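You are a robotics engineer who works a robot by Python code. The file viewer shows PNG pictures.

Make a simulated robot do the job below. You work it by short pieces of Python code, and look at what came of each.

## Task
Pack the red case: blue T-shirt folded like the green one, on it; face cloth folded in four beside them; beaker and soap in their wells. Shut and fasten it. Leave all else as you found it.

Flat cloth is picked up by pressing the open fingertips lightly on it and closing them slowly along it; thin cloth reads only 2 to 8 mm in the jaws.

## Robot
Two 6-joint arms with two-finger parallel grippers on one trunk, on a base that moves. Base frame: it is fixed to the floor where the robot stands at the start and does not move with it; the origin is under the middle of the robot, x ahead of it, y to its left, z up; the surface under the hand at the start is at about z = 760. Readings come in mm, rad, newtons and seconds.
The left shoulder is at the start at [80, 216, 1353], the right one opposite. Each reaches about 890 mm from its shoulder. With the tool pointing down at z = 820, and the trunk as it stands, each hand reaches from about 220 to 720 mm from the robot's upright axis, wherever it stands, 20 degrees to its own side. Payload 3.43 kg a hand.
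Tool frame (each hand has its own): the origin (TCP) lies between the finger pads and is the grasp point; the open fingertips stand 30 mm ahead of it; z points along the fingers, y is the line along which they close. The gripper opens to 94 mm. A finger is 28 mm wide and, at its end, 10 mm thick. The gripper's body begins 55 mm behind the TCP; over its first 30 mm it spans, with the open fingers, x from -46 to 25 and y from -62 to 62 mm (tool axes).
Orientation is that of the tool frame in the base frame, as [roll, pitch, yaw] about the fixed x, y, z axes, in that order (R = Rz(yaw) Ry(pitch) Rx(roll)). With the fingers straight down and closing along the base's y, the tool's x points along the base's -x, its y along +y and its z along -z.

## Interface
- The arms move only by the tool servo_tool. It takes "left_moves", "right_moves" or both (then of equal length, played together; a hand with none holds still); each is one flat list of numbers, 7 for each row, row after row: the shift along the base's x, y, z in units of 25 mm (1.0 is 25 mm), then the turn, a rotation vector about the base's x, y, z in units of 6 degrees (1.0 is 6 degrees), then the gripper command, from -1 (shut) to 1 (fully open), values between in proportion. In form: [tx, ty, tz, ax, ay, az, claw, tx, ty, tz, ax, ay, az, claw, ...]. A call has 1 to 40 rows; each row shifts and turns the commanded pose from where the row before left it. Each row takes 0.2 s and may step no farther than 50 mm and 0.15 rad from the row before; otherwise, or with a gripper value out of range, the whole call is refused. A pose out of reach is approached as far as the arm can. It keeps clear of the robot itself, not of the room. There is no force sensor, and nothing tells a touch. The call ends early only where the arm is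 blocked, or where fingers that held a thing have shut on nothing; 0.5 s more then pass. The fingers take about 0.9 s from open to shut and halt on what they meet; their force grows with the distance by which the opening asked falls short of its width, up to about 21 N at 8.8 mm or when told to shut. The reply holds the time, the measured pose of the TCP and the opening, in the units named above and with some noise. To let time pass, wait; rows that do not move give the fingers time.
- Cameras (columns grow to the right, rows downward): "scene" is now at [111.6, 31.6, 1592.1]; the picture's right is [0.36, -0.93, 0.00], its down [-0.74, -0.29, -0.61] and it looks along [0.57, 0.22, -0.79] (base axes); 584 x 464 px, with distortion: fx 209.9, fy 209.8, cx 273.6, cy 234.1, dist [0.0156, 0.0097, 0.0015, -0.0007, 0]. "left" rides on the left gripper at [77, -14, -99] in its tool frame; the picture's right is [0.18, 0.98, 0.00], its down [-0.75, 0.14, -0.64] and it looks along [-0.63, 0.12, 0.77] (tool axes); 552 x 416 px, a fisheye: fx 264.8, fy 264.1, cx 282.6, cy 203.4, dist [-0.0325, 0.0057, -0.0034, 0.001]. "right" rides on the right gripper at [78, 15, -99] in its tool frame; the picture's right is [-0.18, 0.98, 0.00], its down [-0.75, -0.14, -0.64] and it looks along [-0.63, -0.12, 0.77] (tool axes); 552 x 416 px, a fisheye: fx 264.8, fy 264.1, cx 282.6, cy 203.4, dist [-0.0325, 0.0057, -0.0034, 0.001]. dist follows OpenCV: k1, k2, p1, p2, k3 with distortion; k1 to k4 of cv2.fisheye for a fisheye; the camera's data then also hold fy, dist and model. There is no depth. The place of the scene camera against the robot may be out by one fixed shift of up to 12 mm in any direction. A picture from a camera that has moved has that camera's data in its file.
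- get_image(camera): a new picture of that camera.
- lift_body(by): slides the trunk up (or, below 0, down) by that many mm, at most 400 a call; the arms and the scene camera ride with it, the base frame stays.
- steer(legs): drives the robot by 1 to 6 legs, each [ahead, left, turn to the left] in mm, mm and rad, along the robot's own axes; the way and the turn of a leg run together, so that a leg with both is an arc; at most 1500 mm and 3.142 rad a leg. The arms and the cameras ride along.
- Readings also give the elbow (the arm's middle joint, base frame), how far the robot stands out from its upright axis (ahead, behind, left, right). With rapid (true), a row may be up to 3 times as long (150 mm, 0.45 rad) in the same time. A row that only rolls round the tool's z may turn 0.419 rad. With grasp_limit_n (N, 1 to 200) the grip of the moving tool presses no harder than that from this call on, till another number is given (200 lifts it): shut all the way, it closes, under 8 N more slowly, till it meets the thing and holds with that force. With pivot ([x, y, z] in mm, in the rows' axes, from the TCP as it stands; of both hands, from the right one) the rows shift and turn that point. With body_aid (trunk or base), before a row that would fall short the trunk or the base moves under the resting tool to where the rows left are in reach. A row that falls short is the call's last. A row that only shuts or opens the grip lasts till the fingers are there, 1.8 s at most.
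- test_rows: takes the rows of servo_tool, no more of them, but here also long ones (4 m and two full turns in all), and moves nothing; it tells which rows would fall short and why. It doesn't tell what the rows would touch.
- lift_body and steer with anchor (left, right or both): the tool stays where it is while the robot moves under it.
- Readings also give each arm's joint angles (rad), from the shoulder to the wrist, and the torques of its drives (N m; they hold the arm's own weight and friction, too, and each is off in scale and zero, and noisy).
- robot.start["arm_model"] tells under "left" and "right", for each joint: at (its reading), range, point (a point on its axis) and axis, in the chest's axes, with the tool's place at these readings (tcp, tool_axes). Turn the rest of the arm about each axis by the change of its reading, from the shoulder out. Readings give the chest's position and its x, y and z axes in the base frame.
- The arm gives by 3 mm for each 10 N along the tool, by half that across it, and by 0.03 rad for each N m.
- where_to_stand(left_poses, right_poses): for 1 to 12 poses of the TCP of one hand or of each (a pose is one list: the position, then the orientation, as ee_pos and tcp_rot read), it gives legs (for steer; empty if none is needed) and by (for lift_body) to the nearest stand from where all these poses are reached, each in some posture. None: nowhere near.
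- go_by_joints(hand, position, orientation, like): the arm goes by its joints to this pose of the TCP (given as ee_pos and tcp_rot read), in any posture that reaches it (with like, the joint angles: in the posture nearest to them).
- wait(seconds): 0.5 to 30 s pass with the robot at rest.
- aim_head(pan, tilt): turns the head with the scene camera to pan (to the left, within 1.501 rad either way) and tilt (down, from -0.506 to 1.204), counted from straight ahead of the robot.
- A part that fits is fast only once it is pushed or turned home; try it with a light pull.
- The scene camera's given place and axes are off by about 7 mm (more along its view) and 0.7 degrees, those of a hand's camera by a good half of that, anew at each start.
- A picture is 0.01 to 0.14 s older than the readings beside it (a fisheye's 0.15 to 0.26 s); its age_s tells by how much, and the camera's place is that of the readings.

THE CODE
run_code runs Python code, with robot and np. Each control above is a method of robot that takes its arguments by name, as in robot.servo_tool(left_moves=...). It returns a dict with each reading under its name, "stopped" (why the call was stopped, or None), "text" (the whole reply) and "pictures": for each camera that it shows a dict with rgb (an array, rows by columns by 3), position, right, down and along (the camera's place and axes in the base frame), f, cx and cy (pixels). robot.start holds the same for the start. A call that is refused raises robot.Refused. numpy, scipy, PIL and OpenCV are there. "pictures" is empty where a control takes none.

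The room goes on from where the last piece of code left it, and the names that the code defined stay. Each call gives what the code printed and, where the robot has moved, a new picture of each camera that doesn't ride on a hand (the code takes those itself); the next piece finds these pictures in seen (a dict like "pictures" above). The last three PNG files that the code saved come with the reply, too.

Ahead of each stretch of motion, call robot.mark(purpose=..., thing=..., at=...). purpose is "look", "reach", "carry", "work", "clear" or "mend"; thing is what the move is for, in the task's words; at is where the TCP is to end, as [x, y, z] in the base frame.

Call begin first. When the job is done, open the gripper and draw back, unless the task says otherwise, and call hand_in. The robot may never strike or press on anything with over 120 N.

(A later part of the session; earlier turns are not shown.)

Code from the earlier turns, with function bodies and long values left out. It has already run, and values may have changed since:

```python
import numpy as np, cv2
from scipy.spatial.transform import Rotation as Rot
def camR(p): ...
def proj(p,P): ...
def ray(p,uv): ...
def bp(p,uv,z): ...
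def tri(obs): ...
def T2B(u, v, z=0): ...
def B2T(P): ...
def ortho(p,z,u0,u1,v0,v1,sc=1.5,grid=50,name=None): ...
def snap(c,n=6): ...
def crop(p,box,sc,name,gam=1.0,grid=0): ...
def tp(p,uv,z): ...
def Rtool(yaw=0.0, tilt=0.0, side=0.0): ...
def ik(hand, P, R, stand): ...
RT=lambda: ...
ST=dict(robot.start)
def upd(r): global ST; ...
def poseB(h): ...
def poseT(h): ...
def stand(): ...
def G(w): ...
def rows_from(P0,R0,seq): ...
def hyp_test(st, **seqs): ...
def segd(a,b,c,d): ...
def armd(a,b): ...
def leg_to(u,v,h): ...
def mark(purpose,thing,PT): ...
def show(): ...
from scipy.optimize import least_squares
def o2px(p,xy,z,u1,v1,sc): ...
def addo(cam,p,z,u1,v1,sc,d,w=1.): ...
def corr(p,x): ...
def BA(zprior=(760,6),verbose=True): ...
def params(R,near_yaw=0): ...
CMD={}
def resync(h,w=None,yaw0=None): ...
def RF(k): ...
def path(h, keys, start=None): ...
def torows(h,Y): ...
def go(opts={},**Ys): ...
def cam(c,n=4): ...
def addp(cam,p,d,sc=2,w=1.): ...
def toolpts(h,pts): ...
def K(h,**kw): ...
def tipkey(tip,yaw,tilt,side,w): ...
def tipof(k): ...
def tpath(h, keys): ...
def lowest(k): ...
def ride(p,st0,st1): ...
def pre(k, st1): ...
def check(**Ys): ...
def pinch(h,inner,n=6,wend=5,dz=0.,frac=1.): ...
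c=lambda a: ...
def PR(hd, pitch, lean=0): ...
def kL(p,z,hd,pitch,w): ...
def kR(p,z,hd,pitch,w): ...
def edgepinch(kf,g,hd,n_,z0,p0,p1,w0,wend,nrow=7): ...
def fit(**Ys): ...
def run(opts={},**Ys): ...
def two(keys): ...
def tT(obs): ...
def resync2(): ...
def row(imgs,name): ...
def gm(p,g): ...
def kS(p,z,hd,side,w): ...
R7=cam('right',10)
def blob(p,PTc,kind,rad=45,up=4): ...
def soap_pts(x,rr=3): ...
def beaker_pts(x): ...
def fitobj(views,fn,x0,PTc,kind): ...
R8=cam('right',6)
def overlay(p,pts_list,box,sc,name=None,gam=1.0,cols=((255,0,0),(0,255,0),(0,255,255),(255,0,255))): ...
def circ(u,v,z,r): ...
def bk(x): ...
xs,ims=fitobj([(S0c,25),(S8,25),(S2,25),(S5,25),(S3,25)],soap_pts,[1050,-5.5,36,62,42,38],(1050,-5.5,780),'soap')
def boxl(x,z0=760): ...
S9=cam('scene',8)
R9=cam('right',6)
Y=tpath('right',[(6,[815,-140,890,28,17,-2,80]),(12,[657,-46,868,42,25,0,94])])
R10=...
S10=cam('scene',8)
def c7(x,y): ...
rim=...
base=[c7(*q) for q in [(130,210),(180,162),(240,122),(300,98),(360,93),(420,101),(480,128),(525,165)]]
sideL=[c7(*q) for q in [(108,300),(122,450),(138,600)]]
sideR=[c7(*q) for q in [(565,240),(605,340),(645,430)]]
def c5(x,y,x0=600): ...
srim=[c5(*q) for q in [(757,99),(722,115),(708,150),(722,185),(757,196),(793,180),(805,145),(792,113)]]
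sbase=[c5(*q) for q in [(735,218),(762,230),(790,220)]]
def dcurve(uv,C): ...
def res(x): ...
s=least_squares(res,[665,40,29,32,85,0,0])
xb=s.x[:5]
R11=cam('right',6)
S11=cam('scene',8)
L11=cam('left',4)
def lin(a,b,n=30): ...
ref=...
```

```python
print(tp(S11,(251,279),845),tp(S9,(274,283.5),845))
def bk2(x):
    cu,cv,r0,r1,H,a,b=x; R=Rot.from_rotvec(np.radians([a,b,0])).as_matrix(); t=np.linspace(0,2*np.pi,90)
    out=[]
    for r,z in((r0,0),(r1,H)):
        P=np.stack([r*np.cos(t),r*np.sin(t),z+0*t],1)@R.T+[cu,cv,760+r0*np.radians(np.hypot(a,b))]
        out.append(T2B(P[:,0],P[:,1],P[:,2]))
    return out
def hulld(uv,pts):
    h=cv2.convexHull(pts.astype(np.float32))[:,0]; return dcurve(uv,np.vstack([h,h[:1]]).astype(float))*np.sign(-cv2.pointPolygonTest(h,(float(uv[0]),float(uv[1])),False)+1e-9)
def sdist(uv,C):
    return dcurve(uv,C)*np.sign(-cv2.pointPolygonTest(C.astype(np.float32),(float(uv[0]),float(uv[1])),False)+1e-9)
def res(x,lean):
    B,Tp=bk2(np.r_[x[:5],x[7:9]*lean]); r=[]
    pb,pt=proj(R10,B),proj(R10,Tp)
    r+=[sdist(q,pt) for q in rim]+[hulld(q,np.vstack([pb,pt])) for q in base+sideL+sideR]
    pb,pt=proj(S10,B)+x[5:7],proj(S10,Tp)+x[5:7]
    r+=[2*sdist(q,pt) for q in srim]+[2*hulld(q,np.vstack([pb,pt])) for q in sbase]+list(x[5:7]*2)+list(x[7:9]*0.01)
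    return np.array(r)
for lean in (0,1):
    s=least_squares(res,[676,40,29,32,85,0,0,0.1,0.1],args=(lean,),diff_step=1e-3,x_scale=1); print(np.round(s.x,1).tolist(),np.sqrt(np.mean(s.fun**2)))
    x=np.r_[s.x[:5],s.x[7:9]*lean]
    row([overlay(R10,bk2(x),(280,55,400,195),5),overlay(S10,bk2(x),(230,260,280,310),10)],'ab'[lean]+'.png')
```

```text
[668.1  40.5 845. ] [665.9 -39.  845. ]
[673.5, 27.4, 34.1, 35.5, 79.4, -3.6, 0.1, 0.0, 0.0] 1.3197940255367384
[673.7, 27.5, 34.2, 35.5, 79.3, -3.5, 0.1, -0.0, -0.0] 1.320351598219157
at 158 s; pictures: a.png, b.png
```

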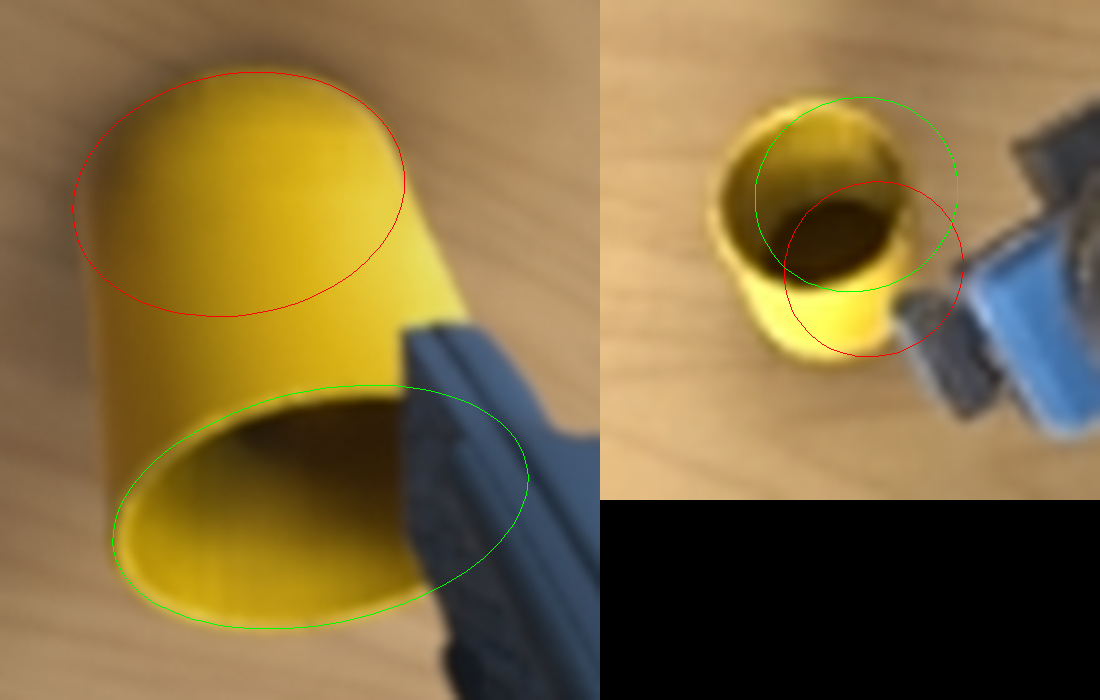

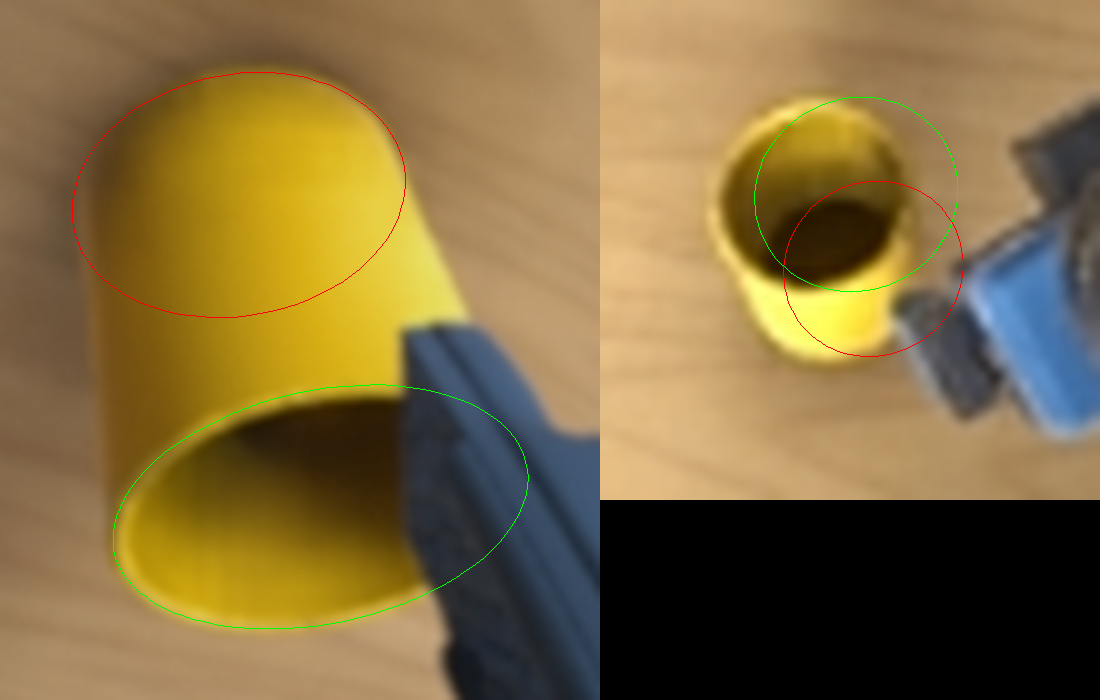

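```python
print(R11.get('age_s'),S11.get('age_s'))
r=robot.wait(seconds=0.6); upd(r); print(ST['time'])
R12=cam('right',6); S12=cam('scene',8)
row([crop(R12,(260,45,440,215),3.5,None,grid=20),crop(S12,(200,250,300,320),7,None,grid=10)],'a.png')
```

```text
0.201 0.021
158.9
at 159 s; pictures: scene, a.png
```

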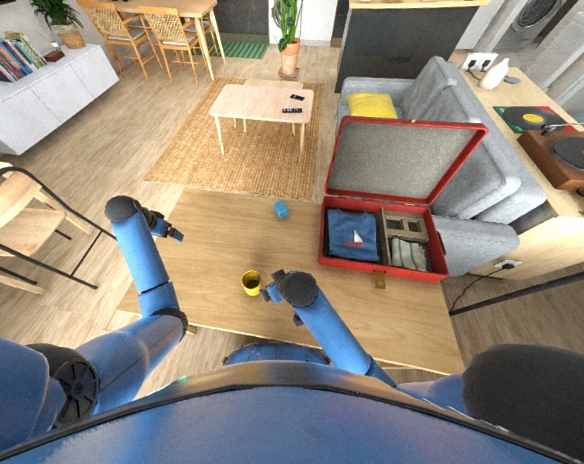

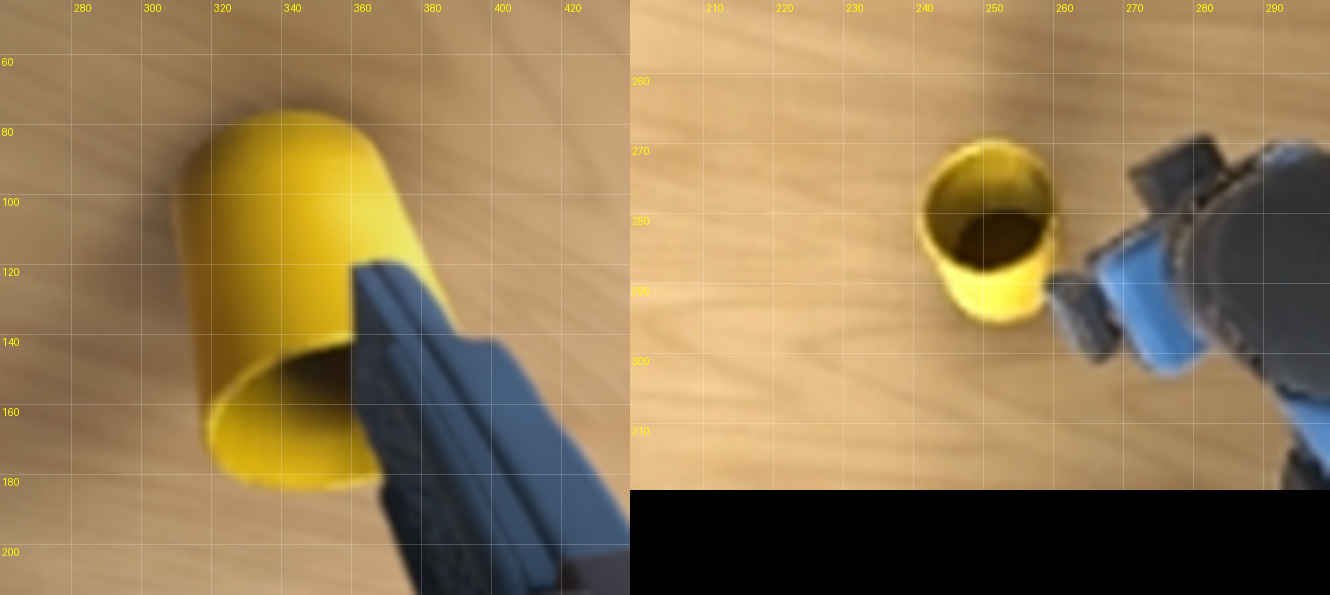

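```python
I=crop(R12,(295,65,405,195),7,'b.png',grid=10)
def c35(x,y): return np.array([260+x/3.5-.5,45+y/3.5-.5])
rim=[c35(*q) for q in [(345,333),(300,342),(260,360),(225,390),(204,425),(212,460),(245,483),(290,490),(340,488),(375,481)]]
base=[c35(*q) for q in [(185,160),(215,132),(255,115),(295,110),(335,118),(370,142)]]
sideL=[c35(*q) for q in [(172,220),(185,310),(197,400)]]; sideR=[c35(*q) for q in [(395,185),(420,240),(445,300)]]
R10,S10=R12,S12
s=least_squares(res,[670,40,30,33,82,0,0,0,0],args=(0,),diff_step=1e-3,x_scale=1); print(np.round(s.x,1).tolist(),np.sqrt(np.mean(s.fun**2)))
xb=s.x[:5]
row([overlay(R12,bk(xb),(295,65,405,195),5),overlay(S12,bk(xb),(230,260,280,310),10)],'a.png')
```

```text
[672.3, 42.2, 32.8, 35.5, 81.1, -0.1, 0.7, 0.0, 0.0] 0.4393625768912815
at 159 s; pictures: b.png, a.png
```

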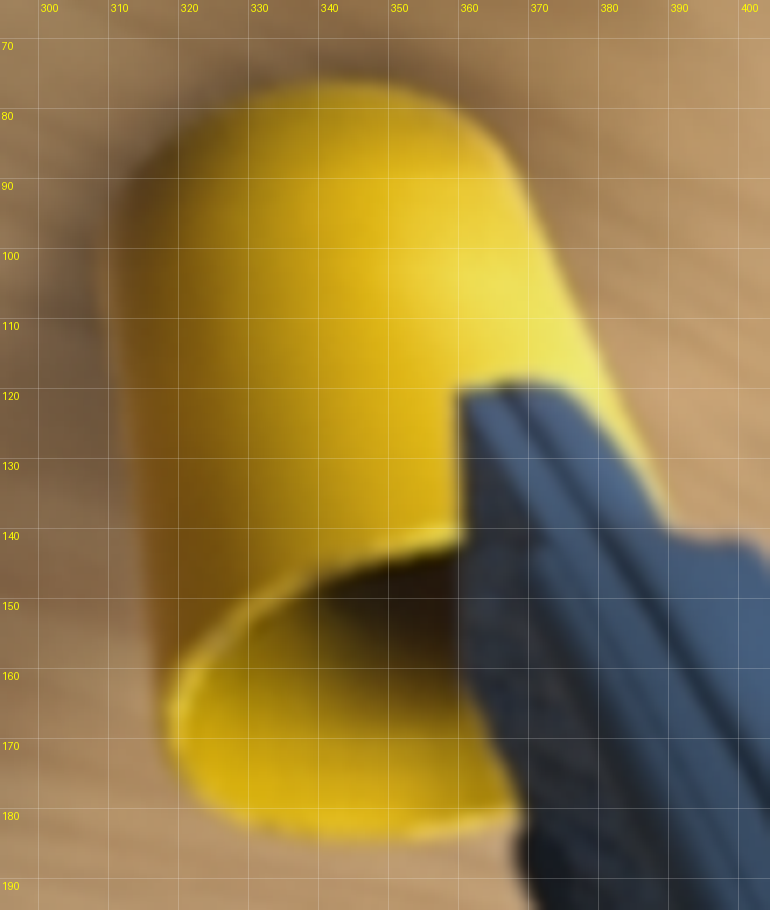

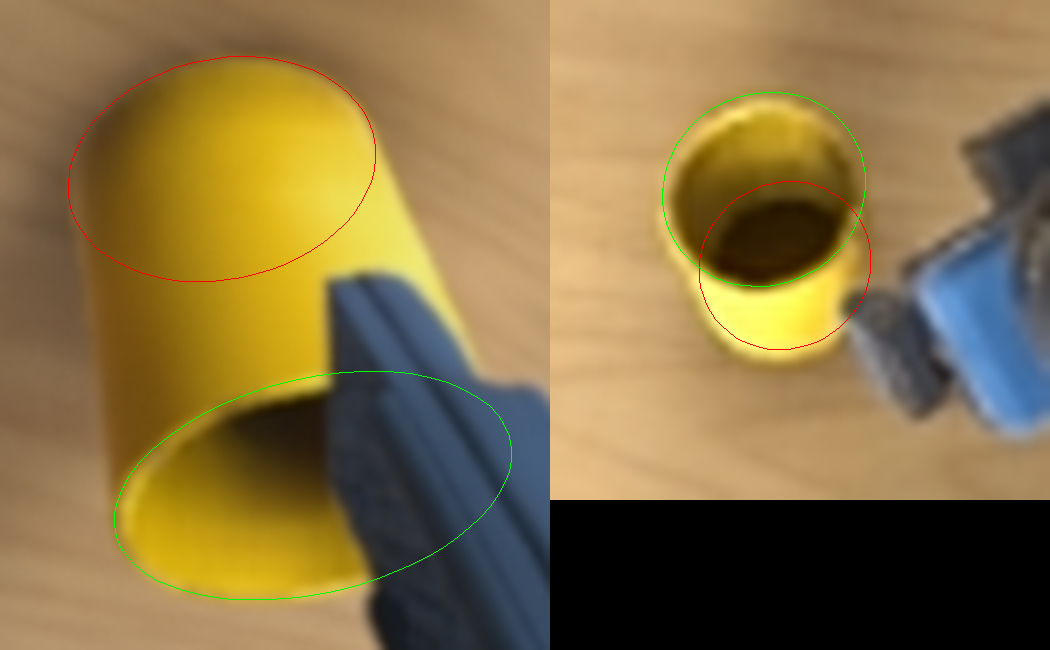

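```python
resync('right',w=94)
mark('reach','beaker',[667,38,847])
Y=tpath('right',[(4,[666,33,864,42,25,0,94]),(6,[672.5,42.5,843,42,25,0,94]),(8,[676.5,46.5,820,42,25,0,94])])
print(np.round([tipof(y) for y in Y],0))
if run(right=Y):
    R13=cam('right',6); S13=cam('scene',4)
    overlay(R13,bk(xb),(0,0,552,416),2,'a.png',gam=0.9)
```

```text
[[658. -31. 868.]
 [660.  -6. 867.]
 [663.  18. 866.]
 [666.  33. 864.]
 [669.  39. 856.]
 [672.  42. 843.]
 [675.  45. 829.]
 [676.  46. 820.]]
right n 8 bad [] Dmax 440 step 25.0 rot 0.001 q6 -1.666
every row is in reach
right at [666.9  37.6 847.4] err [-0.2 -0.4  0.2] ang [41.9 25.   0.1] gap 94.1 tq [1.16, 9.16, -0.05, 7.78, -0.15, 0.57, -0.07]
at 161 s; pictures: scene, a.png
```

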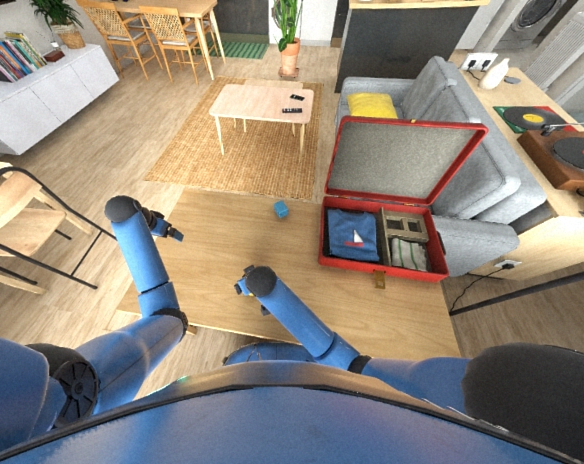

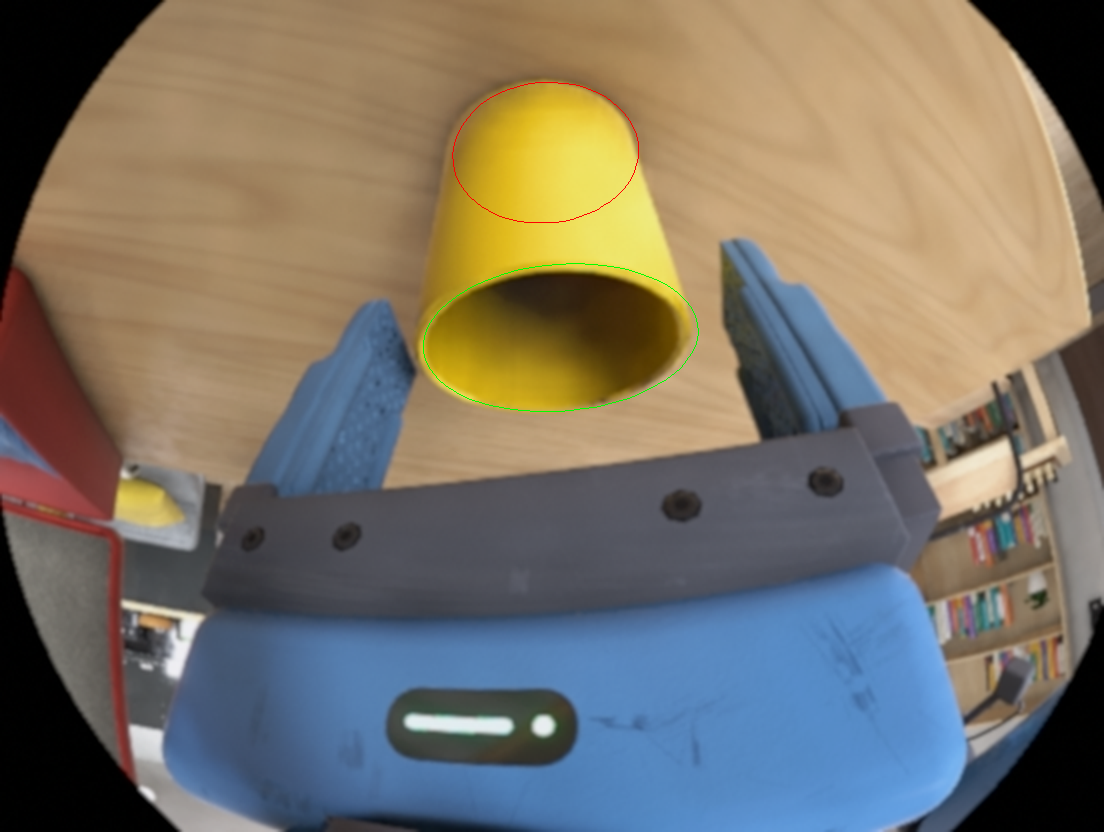

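```python
crop(R13,(195,25,365,220),5,'a.png',grid=10)
row([ortho(gm(R8,0.6),797,960,1130,-650,-440,3,grid=20),ortho(gm(R9,0.6),797,960,1130,-650,-440,3,grid=20)],'b.png')
row([ortho(gm(S12,0.6),797,960,1130,-650,-440,3,grid=20),ortho(gm(R7,0.6),797,960,1130,-650,-440,3,grid=20)],'c.png')
```

```text
at 161 s; pictures: a.png, b.png, c.png
```

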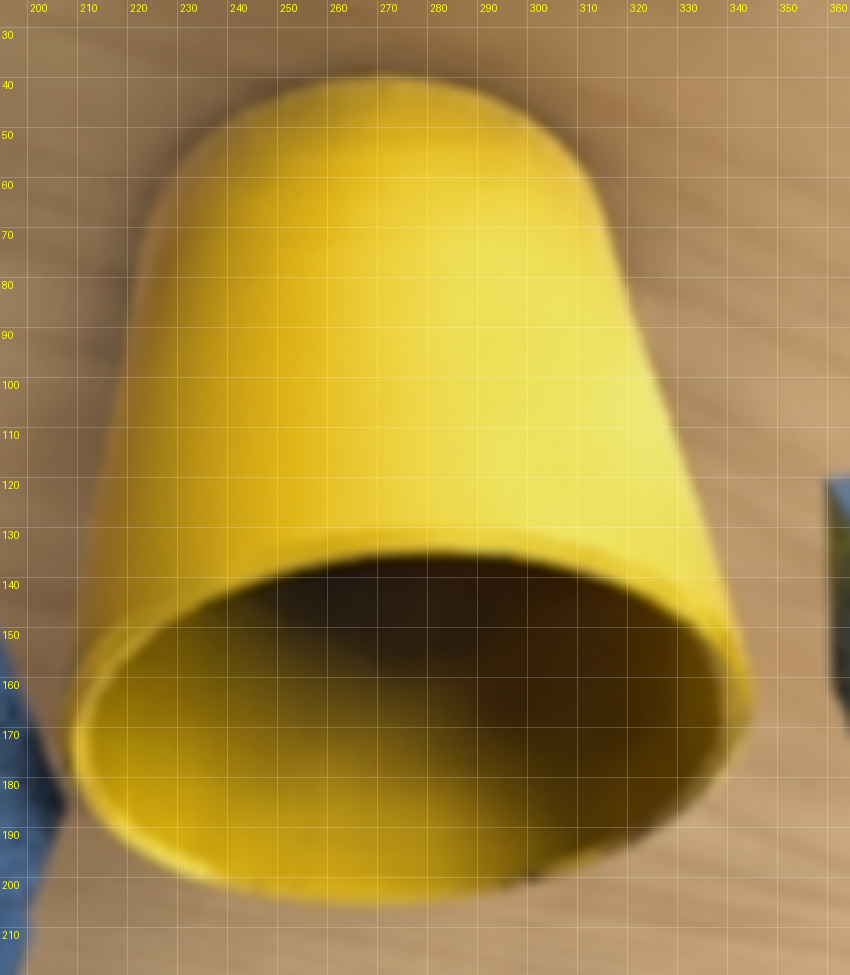

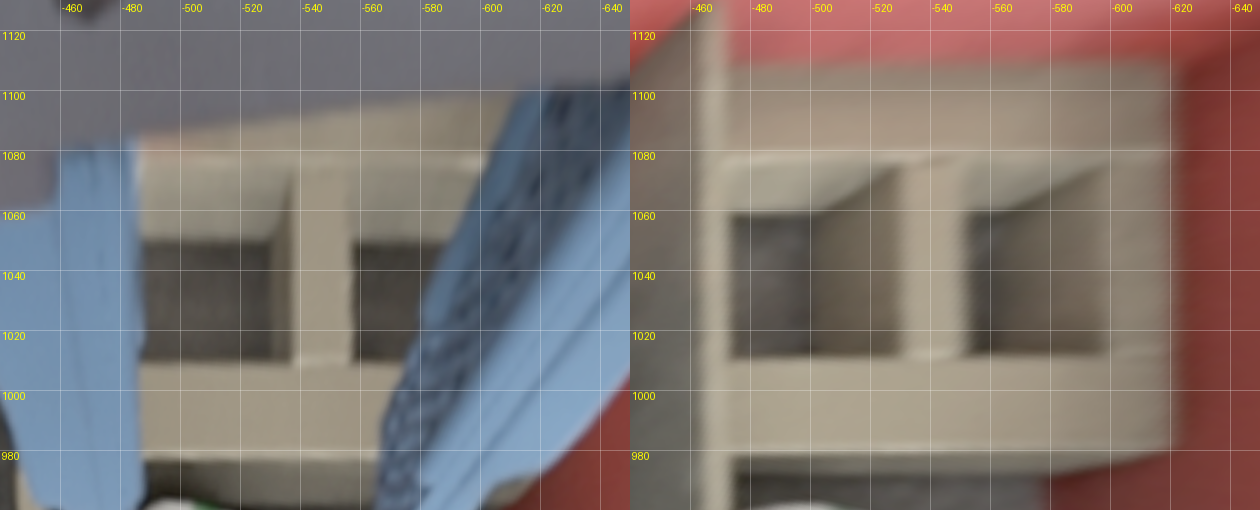

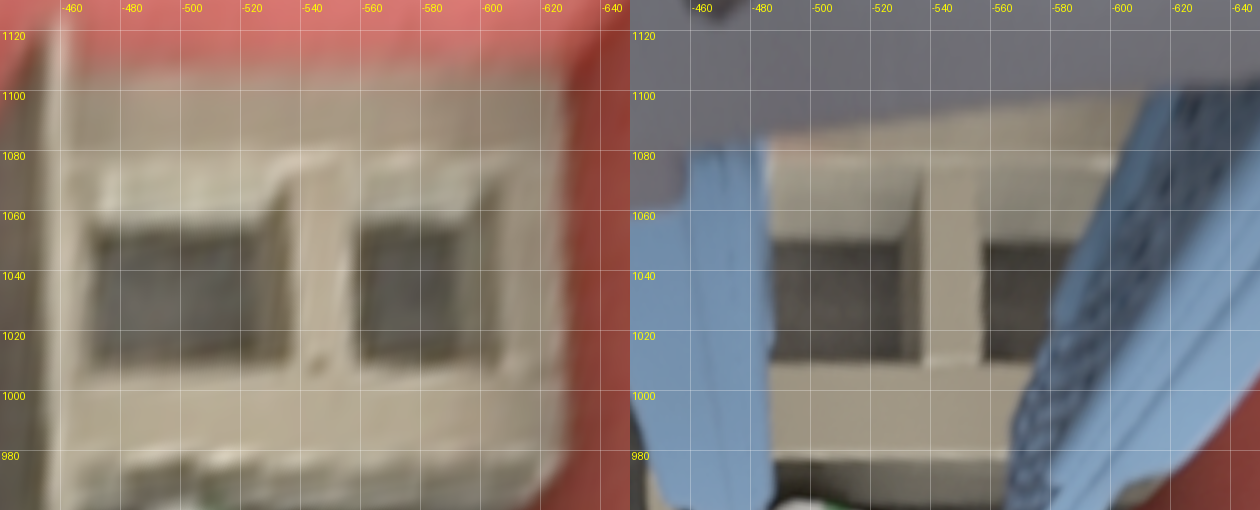

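```python
def c5b(x,y): return np.array([195+x/5-.5,25+y/5-.5])
sil13=[c5b(*q) for q in [(150,205),(180,157),(230,118),(300,85),(380,73),(450,82),(520,112),(575,158),(600,200),(625,285),(660,390),(700,510),(735,615),(757,695),(735,760),(690,812),(620,856),(530,886),(400,907),(300,903),(220,886),(140,850),(90,803),(66,740),(80,620),(95,520),(120,385),(135,280)]]
inner13=[c5b(*q) for q in [(440,551),(350,556),(260,580),(180,620),(120,672),(540,560),(620,585),(690,630),(722,690)]]
def beak(x,R=np.eye(3),c=None):
    cu,cv,r0,r1,H,rr=x; t=np.linspace(0,2*np.pi,90); out=[]
    prof=[(r0-rr+rr*np.sin(a),rr-rr*np.cos(a)) for a in (0,0.5,1.0,1.57)]+[(r1,H-1),(r1-0.7,H)]
    for r,z in prof:
        P=np.stack([r*np.cos(t),r*np.sin(t),z+0*t],1)@R.T+([cu,cv,760] if c is None else c)
        out.append(T2B(P[:,0],P[:,1],P[:,2]))
    return out
def res(x):
    r=[]; A=np.vstack(beak(x[:6])); p13=proj(R13,A); p12=proj(R12,A)+x[7:9]
    r+=[hulld(q,p13) for q in sil13]
    r+=[hulld(q,p12) for q in base+sideL+sideR+rim[4:]]
    C=proj(R13,circ(x[0],x[1],760+x[4],x[3]-x[6])); r+=[sdist(q,C) for q in inner13]
    return np.r_[r,x[7:9]*0.7,(x[5]-3)*0.2]
s=least_squares(res,[672,42,32,35,81,3,2.5,0.01,0.01],diff_step=None,jac='3-point',x_scale=1,method='trf',loss='linear',max_nfev=60) if False else None
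def numfit(res,x0,steps,it=15):
    x=np.array(x0,float)
    for _ in range(it):
        r=res(x); J=np.stack([(res(x+np.eye(len(x))[i]*steps[i])-res(x-np.eye(len(x))[i]*steps[i]))/(2*steps[i]) for i in range(len(x))],1)
        dx=-np.linalg.solve(J.T@J+1e-3*np.eye(len(x)),J.T@r); x+=dx*0.8
        if np.abs(dx).max()<0.01: break
    r=res(x); return x,np.sqrt(np.mean(r**2)),np.sqrt(np.diag(np.linalg.inv(J.T@J+1e-6*np.eye(len(x)))))*np.sqrt(np.mean(r**2))
x,rms,sd=numfit(res,[672,42,32,35,81,3,2.5,0,0],[0.2]*9); print(np.round(x,1).tolist(),rms,np.round(sd,2).tolist()); XB=x[:6]
print(poseT('right')[0],tipof(CMD['right']))
```

```text
[670.4, 38.6, 32.1, 34.8, 83.2, 3.9, 2.6, 0.9, 0.8] 0.41743200654557877 [0.5, 0.33, 0.2, 0.19, 0.37, 1.02, 0.17, 0.27, 0.16]
[666.91967391  37.57430714 847.4       ] [676.5  46.5 820. ]
at 161 s; pictures: none, as the robot has not moved
```

```python
mark('reach','beaker',[668,37,847])
k=K('right',du=1.0,dv=-1.1,w=0)
go({'grasp_limit_n':14},right=np.array([k]))
print(ST['time'])
R14=cam('right',6); overlay(R14,beak(XB)[3:5],(0,0,552,416),2,'a.png')
```

```text
right at [667.5  36.6 847.5] err [-0.6 -0.3  0.3] ang [41.9 25.   0.1] gap 69.9 tq [0.08, 9.9, -0.01, 7.38, -0.22, 0.51, -0.16]
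162.0
at 162 s; pictures: scene, a.png
```

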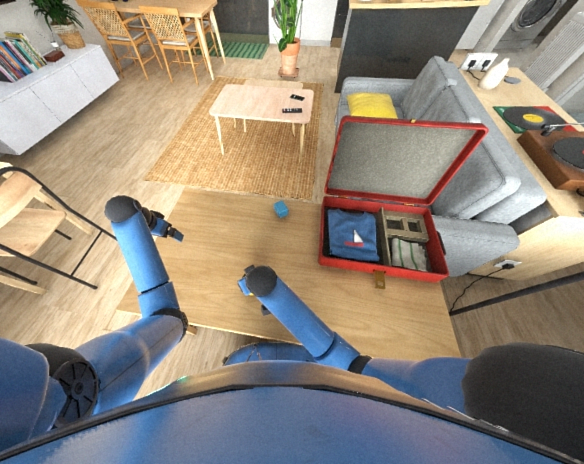

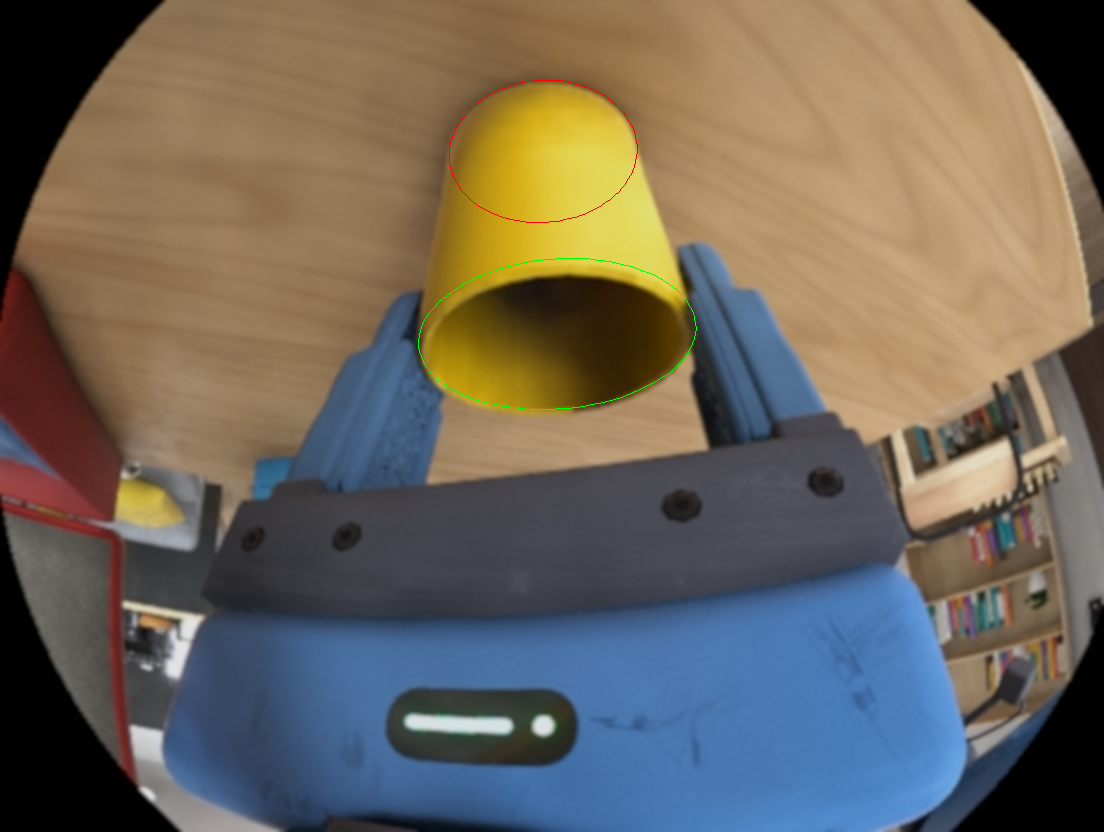

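```python
mark('carry','beaker',[1042,-505,853])
Y=tpath('right',[(3,[686,35,880,41,25,0,0]),(6,[745,-45,918,35,25,0,0]),(11,[885,-245,920,19,25,0,0]),(16,[1010,-440,912,4,25,0,0]),(20,[1048,-505,882,0,25,0,0])])
print(np.round([tipof(y) for y in Y],0))
if run(right=Y):
    R15=cam('right',6); crop(R15,(0,0,552,416),2,'a.png',gam=0.7)
```

```text
[[ 679.   44.  836.]
 [ 682.   40.  859.]
 [ 686.   35.  880.]
 [ 698.   19.  897.]
 [ 721.  -12.  911.]
 [ 745.  -45.  918.]
 [ 770.  -80.  919.]
 [ 798. -119.  919.]
 [ 828. -161.  920.]
 [ 857. -204.  920.]
 [ 885. -245.  920.]
 [ 913. -287.  920.]
 [ 942. -331.  918.]
 [ 969. -374.  917.]
 [ 993. -412.  915.]
 [1010. -440.  912.]
 [1023. -463.  906.]
 [1036. -483.  897.]
 [1044. -498.  887.]
 [1048. -505.  882.]]
right n 21 bad [] Dmax 598 step 45.8 rot 0.054 q6 -1.832
every row is in reach
right at [1035.2 -504.9  910.3] err [-0.1  0.1  1.1] ang [-0.1 24.9  0.3] gap 67.4 tq [0.68, 19.97, 0.27, 7.55, 0.15, 0.41, 0.04]
at 168 s; pictures: scene, a.png
```

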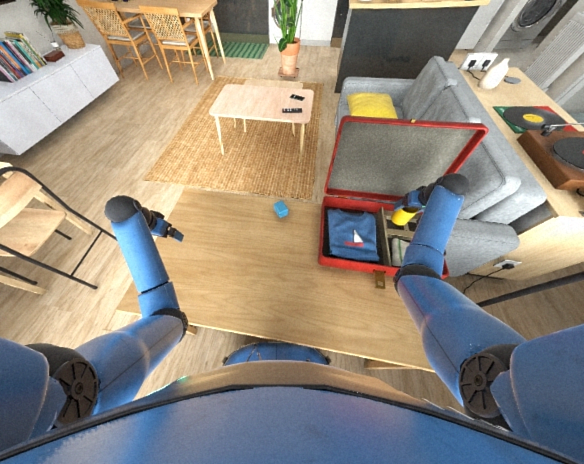

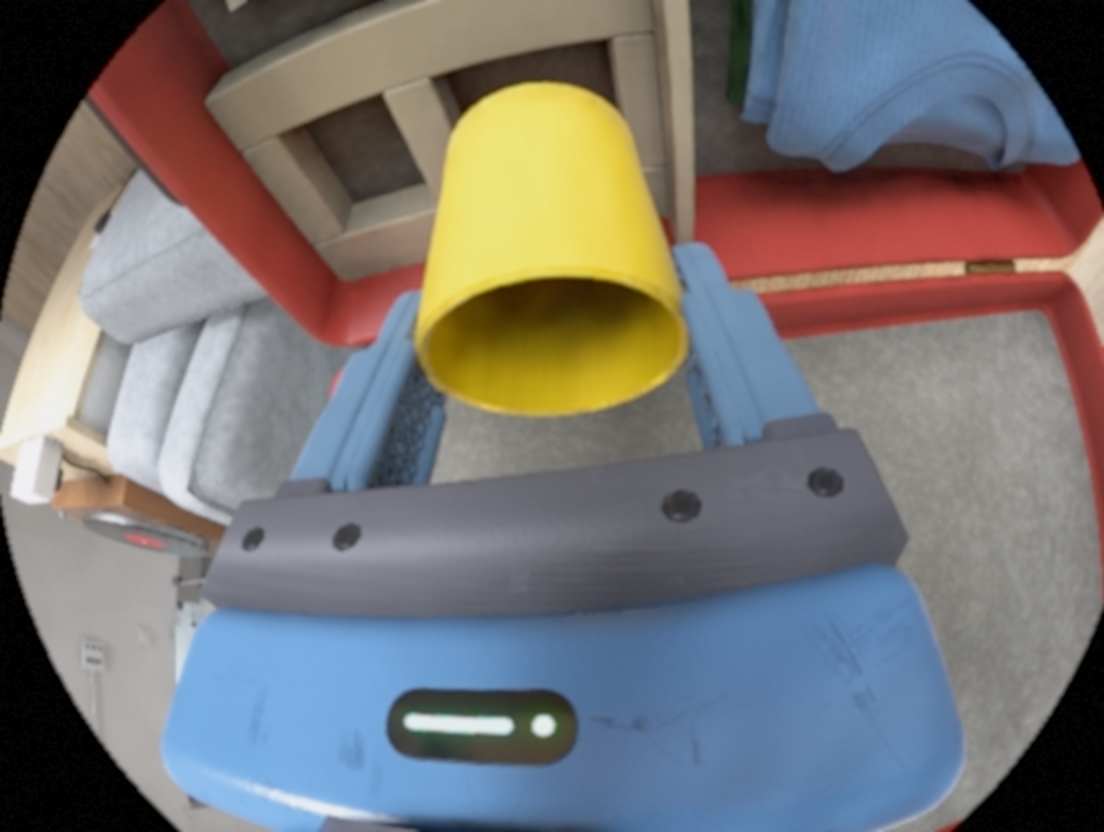

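```python
crop(R15,(90,0,360,150),5,'a.png',gam=0.7,grid=10)
crop(R8,(215,150,340,245),8,'b.png',gam=0.6,grid=10)
crop(R9,(20,100,140,205),8,'c.png',gam=0.6,grid=10)
```

```text
at 168 s; pictures: a.png, b.png, c.png
```

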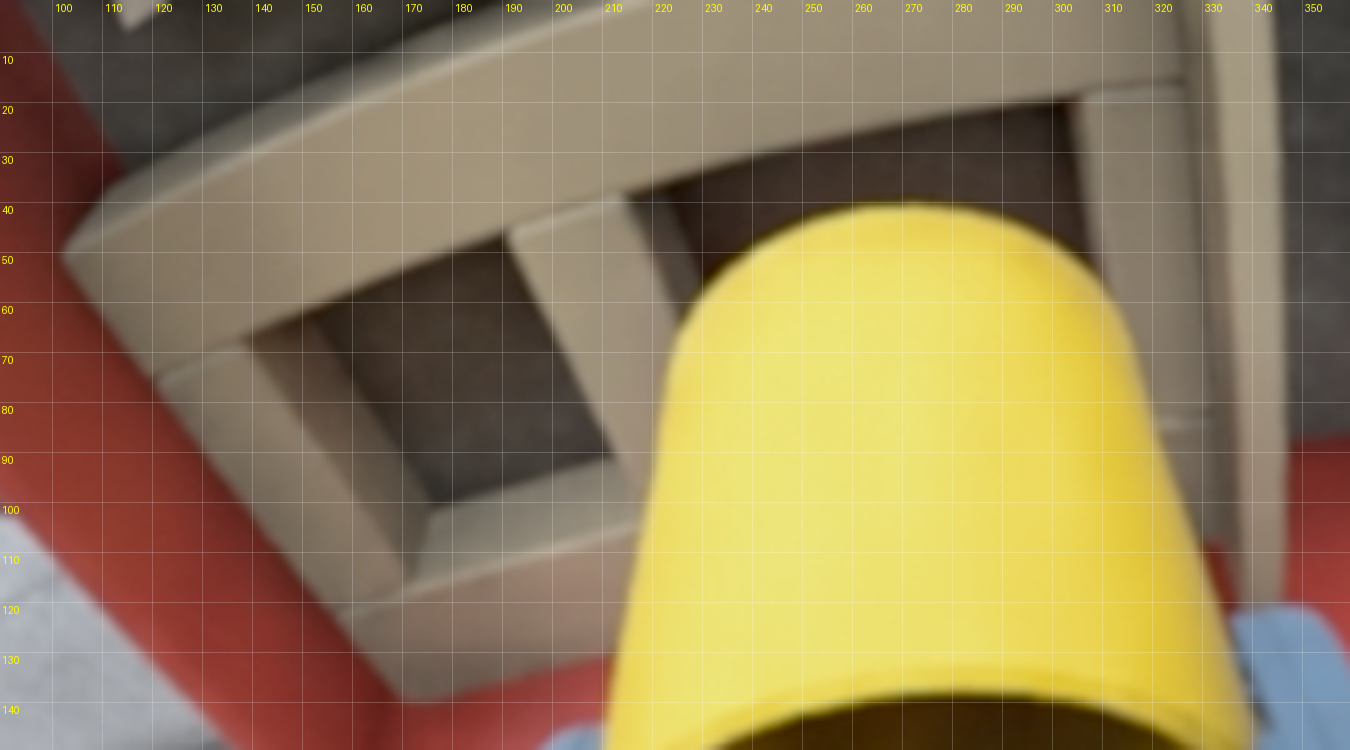

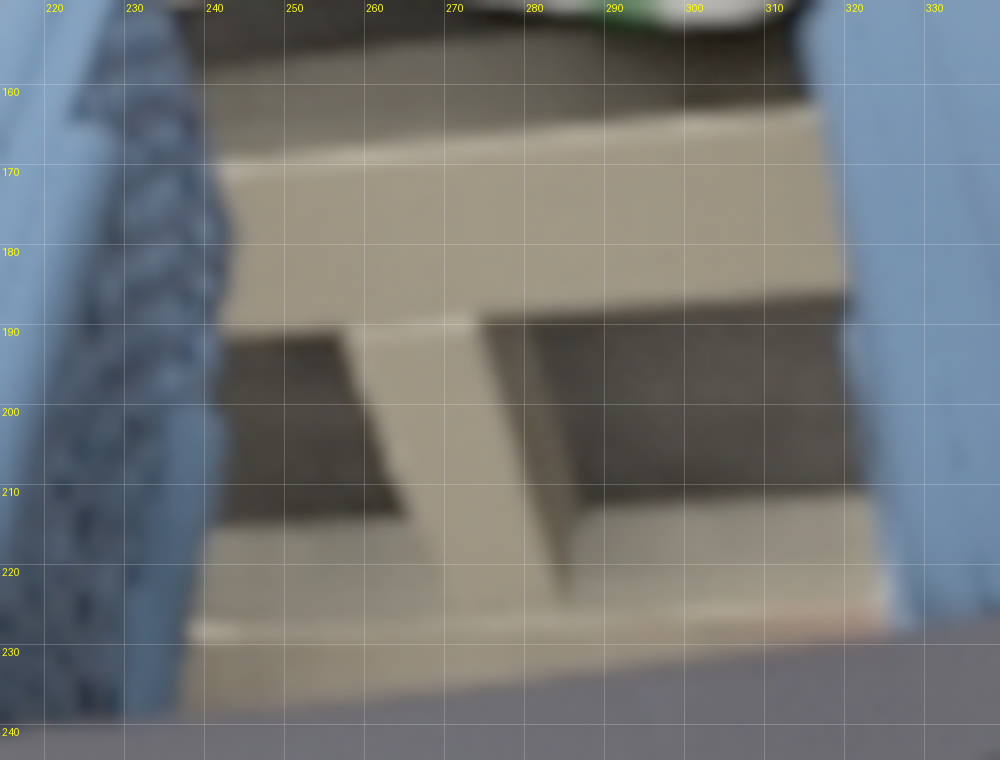

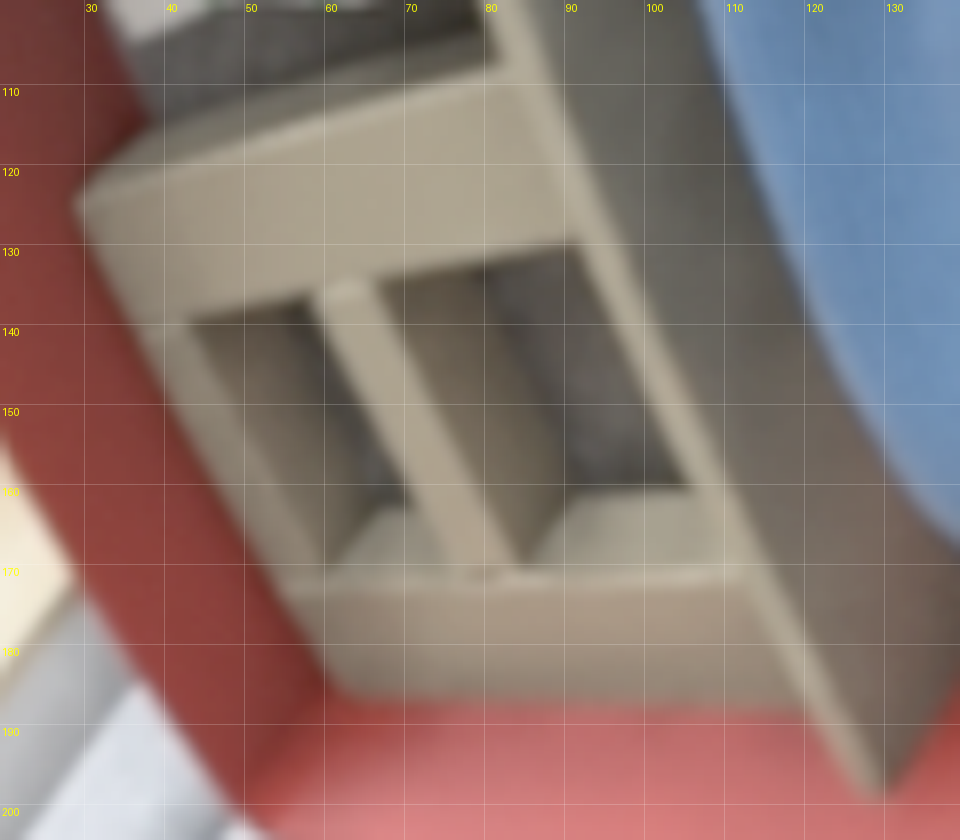

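```python
a_=lambda x,y:(R15,np.array([90+x/5-.5,y/5-.5])); b_=lambda x,y:(R8,np.array([215+x/8-.5,150+y/8-.5])); c_=lambda x,y:(R9,np.array([20+x/8-.5,100+y/8-.5]))
print('part near L',tT([a_(623,191),b_(477,315),c_(372,278)]),tT([a_(623,191),b_(477,315)]))
print('part near R',tT([a_(503,230),b_(341,331),c_(305,293)]),tT([a_(503,230),b_(341,331)]))
print('soap near R',tT([a_(245,337),c_(184,318)]))
print('soap far R',tT([a_(409,586),c_(327,578)]))
print('soap far R floor',tT([a_(432,511),c_(372,508)]))
print('beaker far R',tT([b_(566,612),c_(524,575)]),'floor',tT([b_(585,510),c_(572,497)]))
print('block near R',tT([a_(62,260),c_(73,205)]))
for z in (793,795,797):
    print(z,[ (n,tp(*a_(*q),z)[:2].tolist()) for n,q in dict(bnL=(1080,94),bnR=(623,191),snL=(503,230),snR=(245,337),sfR=(409,586),sfL=(645,522),bLside=(1110,280),Lseam=(1170,420),wallR=(157,382),wallR2=(338,612),partR=(612,458),partL=(680,320)).items()])
crop(R15,(195,25,365,220),5,'a.png',grid=10)
```

```text
part near L (array([1013.5, -540.4,  790.3]), [2.1, 1.4, 0.8]) (array([1008.7, -538.6,  796.8]), [1.2, 1.2])
part near R (array([1012.5, -559.7,  792.7]), [2.0, 1.1, 1.0]) (array([1007.8, -557.3,  798.9]), [0.9, 0.9])
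soap near R (array([1014.4, -612.5,  789.1]), [1.0, 1.0])
soap far R (array([1084.2, -615.8,  786.8]), [0.7, 0.7])
soap far R floor (array([1080. , -611.6,  769.8]), [0.6, 0.6])
beaker far R (array([1082., -539.,  791.]), [0.1, 0.1]) floor (array([1077.9, -536.6,  772.9]), [0.3, 0.3])
block near R (array([ 982.9, -633. ,  790.6]), [1.0, 1.0])
793 [('bnL', [1010.4, -473.4]), ('bnR', [1010.5, -541.0]), ('snL', [1010.7, -560.6]), ('snR', [1011.5, -609.7]), ('sfR', [1078.1, -611.3]), ('sfL', [1078.7, -561.2]), ('bLside', [1045.7, -472.8]), ('Lseam', [1077.8, -465.2]), ('wallR', [1012.1, -629.9]), ('wallR2', [1078.9, -629.0]), ('partR', [1061.9, -561.3]), ('partL', [1037.0, -540.4])]
795 [('bnL', [1009.4, -473.6]), ('bnR', [1009.6, -540.4]), ('snL', [1009.7, -559.8]), ('snR', [1010.6, -608.4]), ('sfR', [1076.4, -610.0]), ('sfL', [1077.0, -560.4]), ('bLside', [1044.4, -473.0]), ('Lseam', [1076.2, -465.5]), ('wallR', [1011.2, -628.4]), ('wallR2', [1077.3, -627.4]), ('partR', [1060.4, -560.5]), ('partL', [1035.8, -539.9])]
797 [('bnL', [1008.5, -473.7]), ('bnR', [1008.6, -539.8]), ('snL', [1008.8, -559.0]), ('snR', [1009.6, -607.1]), ('sfR', [1074.8, -608.6]), ('sfL', [1075.3, -559.6]), ('bLside', [1043.0, -473.1]), ('Lseam', [1074.5, -465.8]), ('wallR', [1010.2, -626.8]), ('wallR2', [1075.6, -625.9]), ('partR', [1058.9, -559.7]), ('partL', [1034.6, -539.3])]
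at 168 s; pictures: a.png
```

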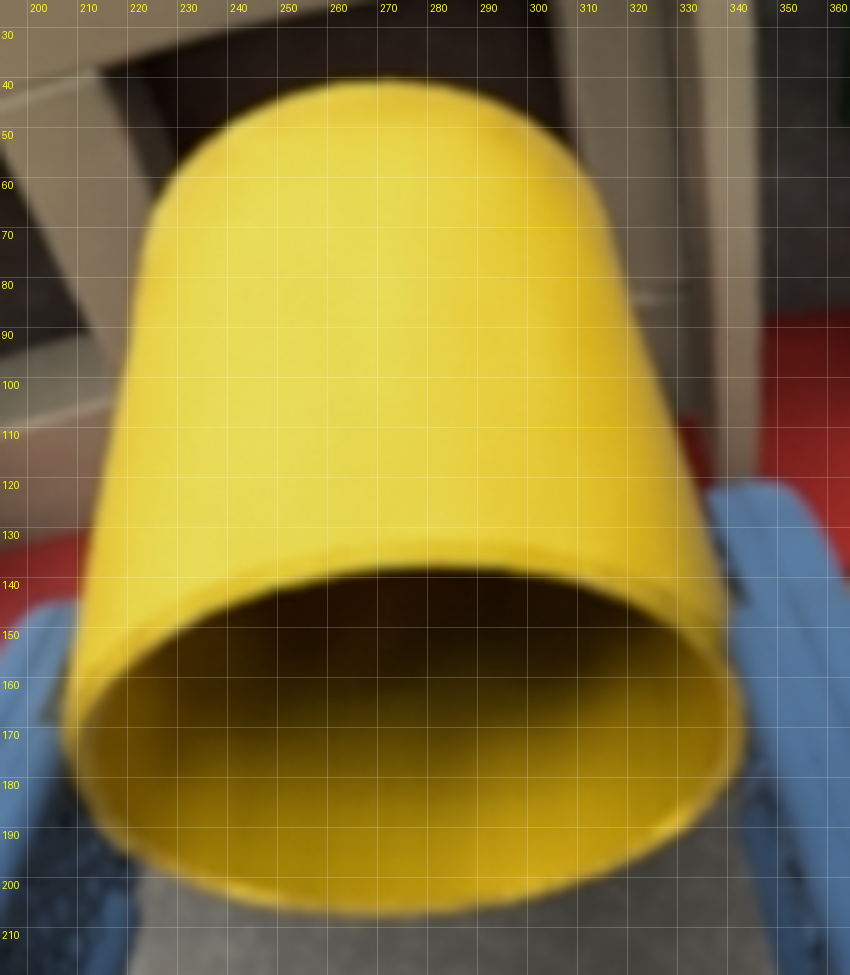

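```python
sil15=[c5b(*q) for q in [(150,215),(180,168),(230,123),(300,89),(380,78),(450,86),(520,117),(575,160),(600,203),(625,290),(660,395),(700,515),(725,590),(745,700),(735,765),(690,826),(620,868),(530,898),(400,917),(300,912),(220,895),(140,862),(95,825),(62,735),(78,620),(96,520),(121,385),(135,285)]]
inner15=[c5b(*q) for q in [(440,566),(350,572),(260,595),(180,632),(120,682),(540,574),(620,597),(690,640)]]
def resb(x,p=None,sil=None,inn=None):
    R=Rot.from_rotvec(np.radians([x[3],x[4],0])).as_matrix(); A=np.vstack(beak(XB,R,x[:3])); pp=proj(p,A)
    t=np.linspace(0,2*np.pi,90); P=np.stack([(XB[3]-2.6)*np.cos(t),(XB[3]-2.6)*np.sin(t),XB[4]+0*t],1)@R.T+x[:3]
    C=proj(p,T2B(P[:,0],P[:,1],P[:,2]))
    return np.array([hulld(q,pp) for q in sil]+[sdist(q,C) for q in inn])
x,rms,sd=numfit(lambda x:resb(x,R15,sil15,inner15),[1039,-505,823,0,0],[0.2]*5); print(np.round(x,1).tolist(),rms,np.round(sd,2).tolist())
P,R=poseT('right'); BK_off=x[:3]-P; print('base centre - TCP',BK_off)
```

```text
[1037.6, -506.3, 824.3, 0.1, 0.0] 0.4722050941228 [0.18, 0.13, 0.14, 0.12, 0.1]
base centre - TCP [  2.39640885  -1.36623604 -85.98722272]
at 168 s; pictures: none, as the robot has not moved
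```

```python
mark('carry','beaker',[1042,-506,853])
Y=path('right',[(3,K('right',du=6.9,dv=-0.9,dz=-23))])
if run(right=Y):
    R16=cam('right',6); crop(R16,(90,0,360,150),5,'a.png',gam=0.7,grid=10); print(B2T(R16['position'])-B2T(R15['position']))
```

```text
right n 3 bad [] Dmax 613 step 10.6 rot 0.0 q6 -1.415
every row is in reach
right at [1042.2 -505.7  886.3] err [-0.1  0.2  0.1] ang [-0.1 24.9  0.3] gap 67.4 tq [-0.15, 20.83, -0.53, 8.15, 0.04, 0.53, -0.15]
[  7.12376501  -0.72482055 -24.20074361]
at 169 s; pictures: scene, a.png
```

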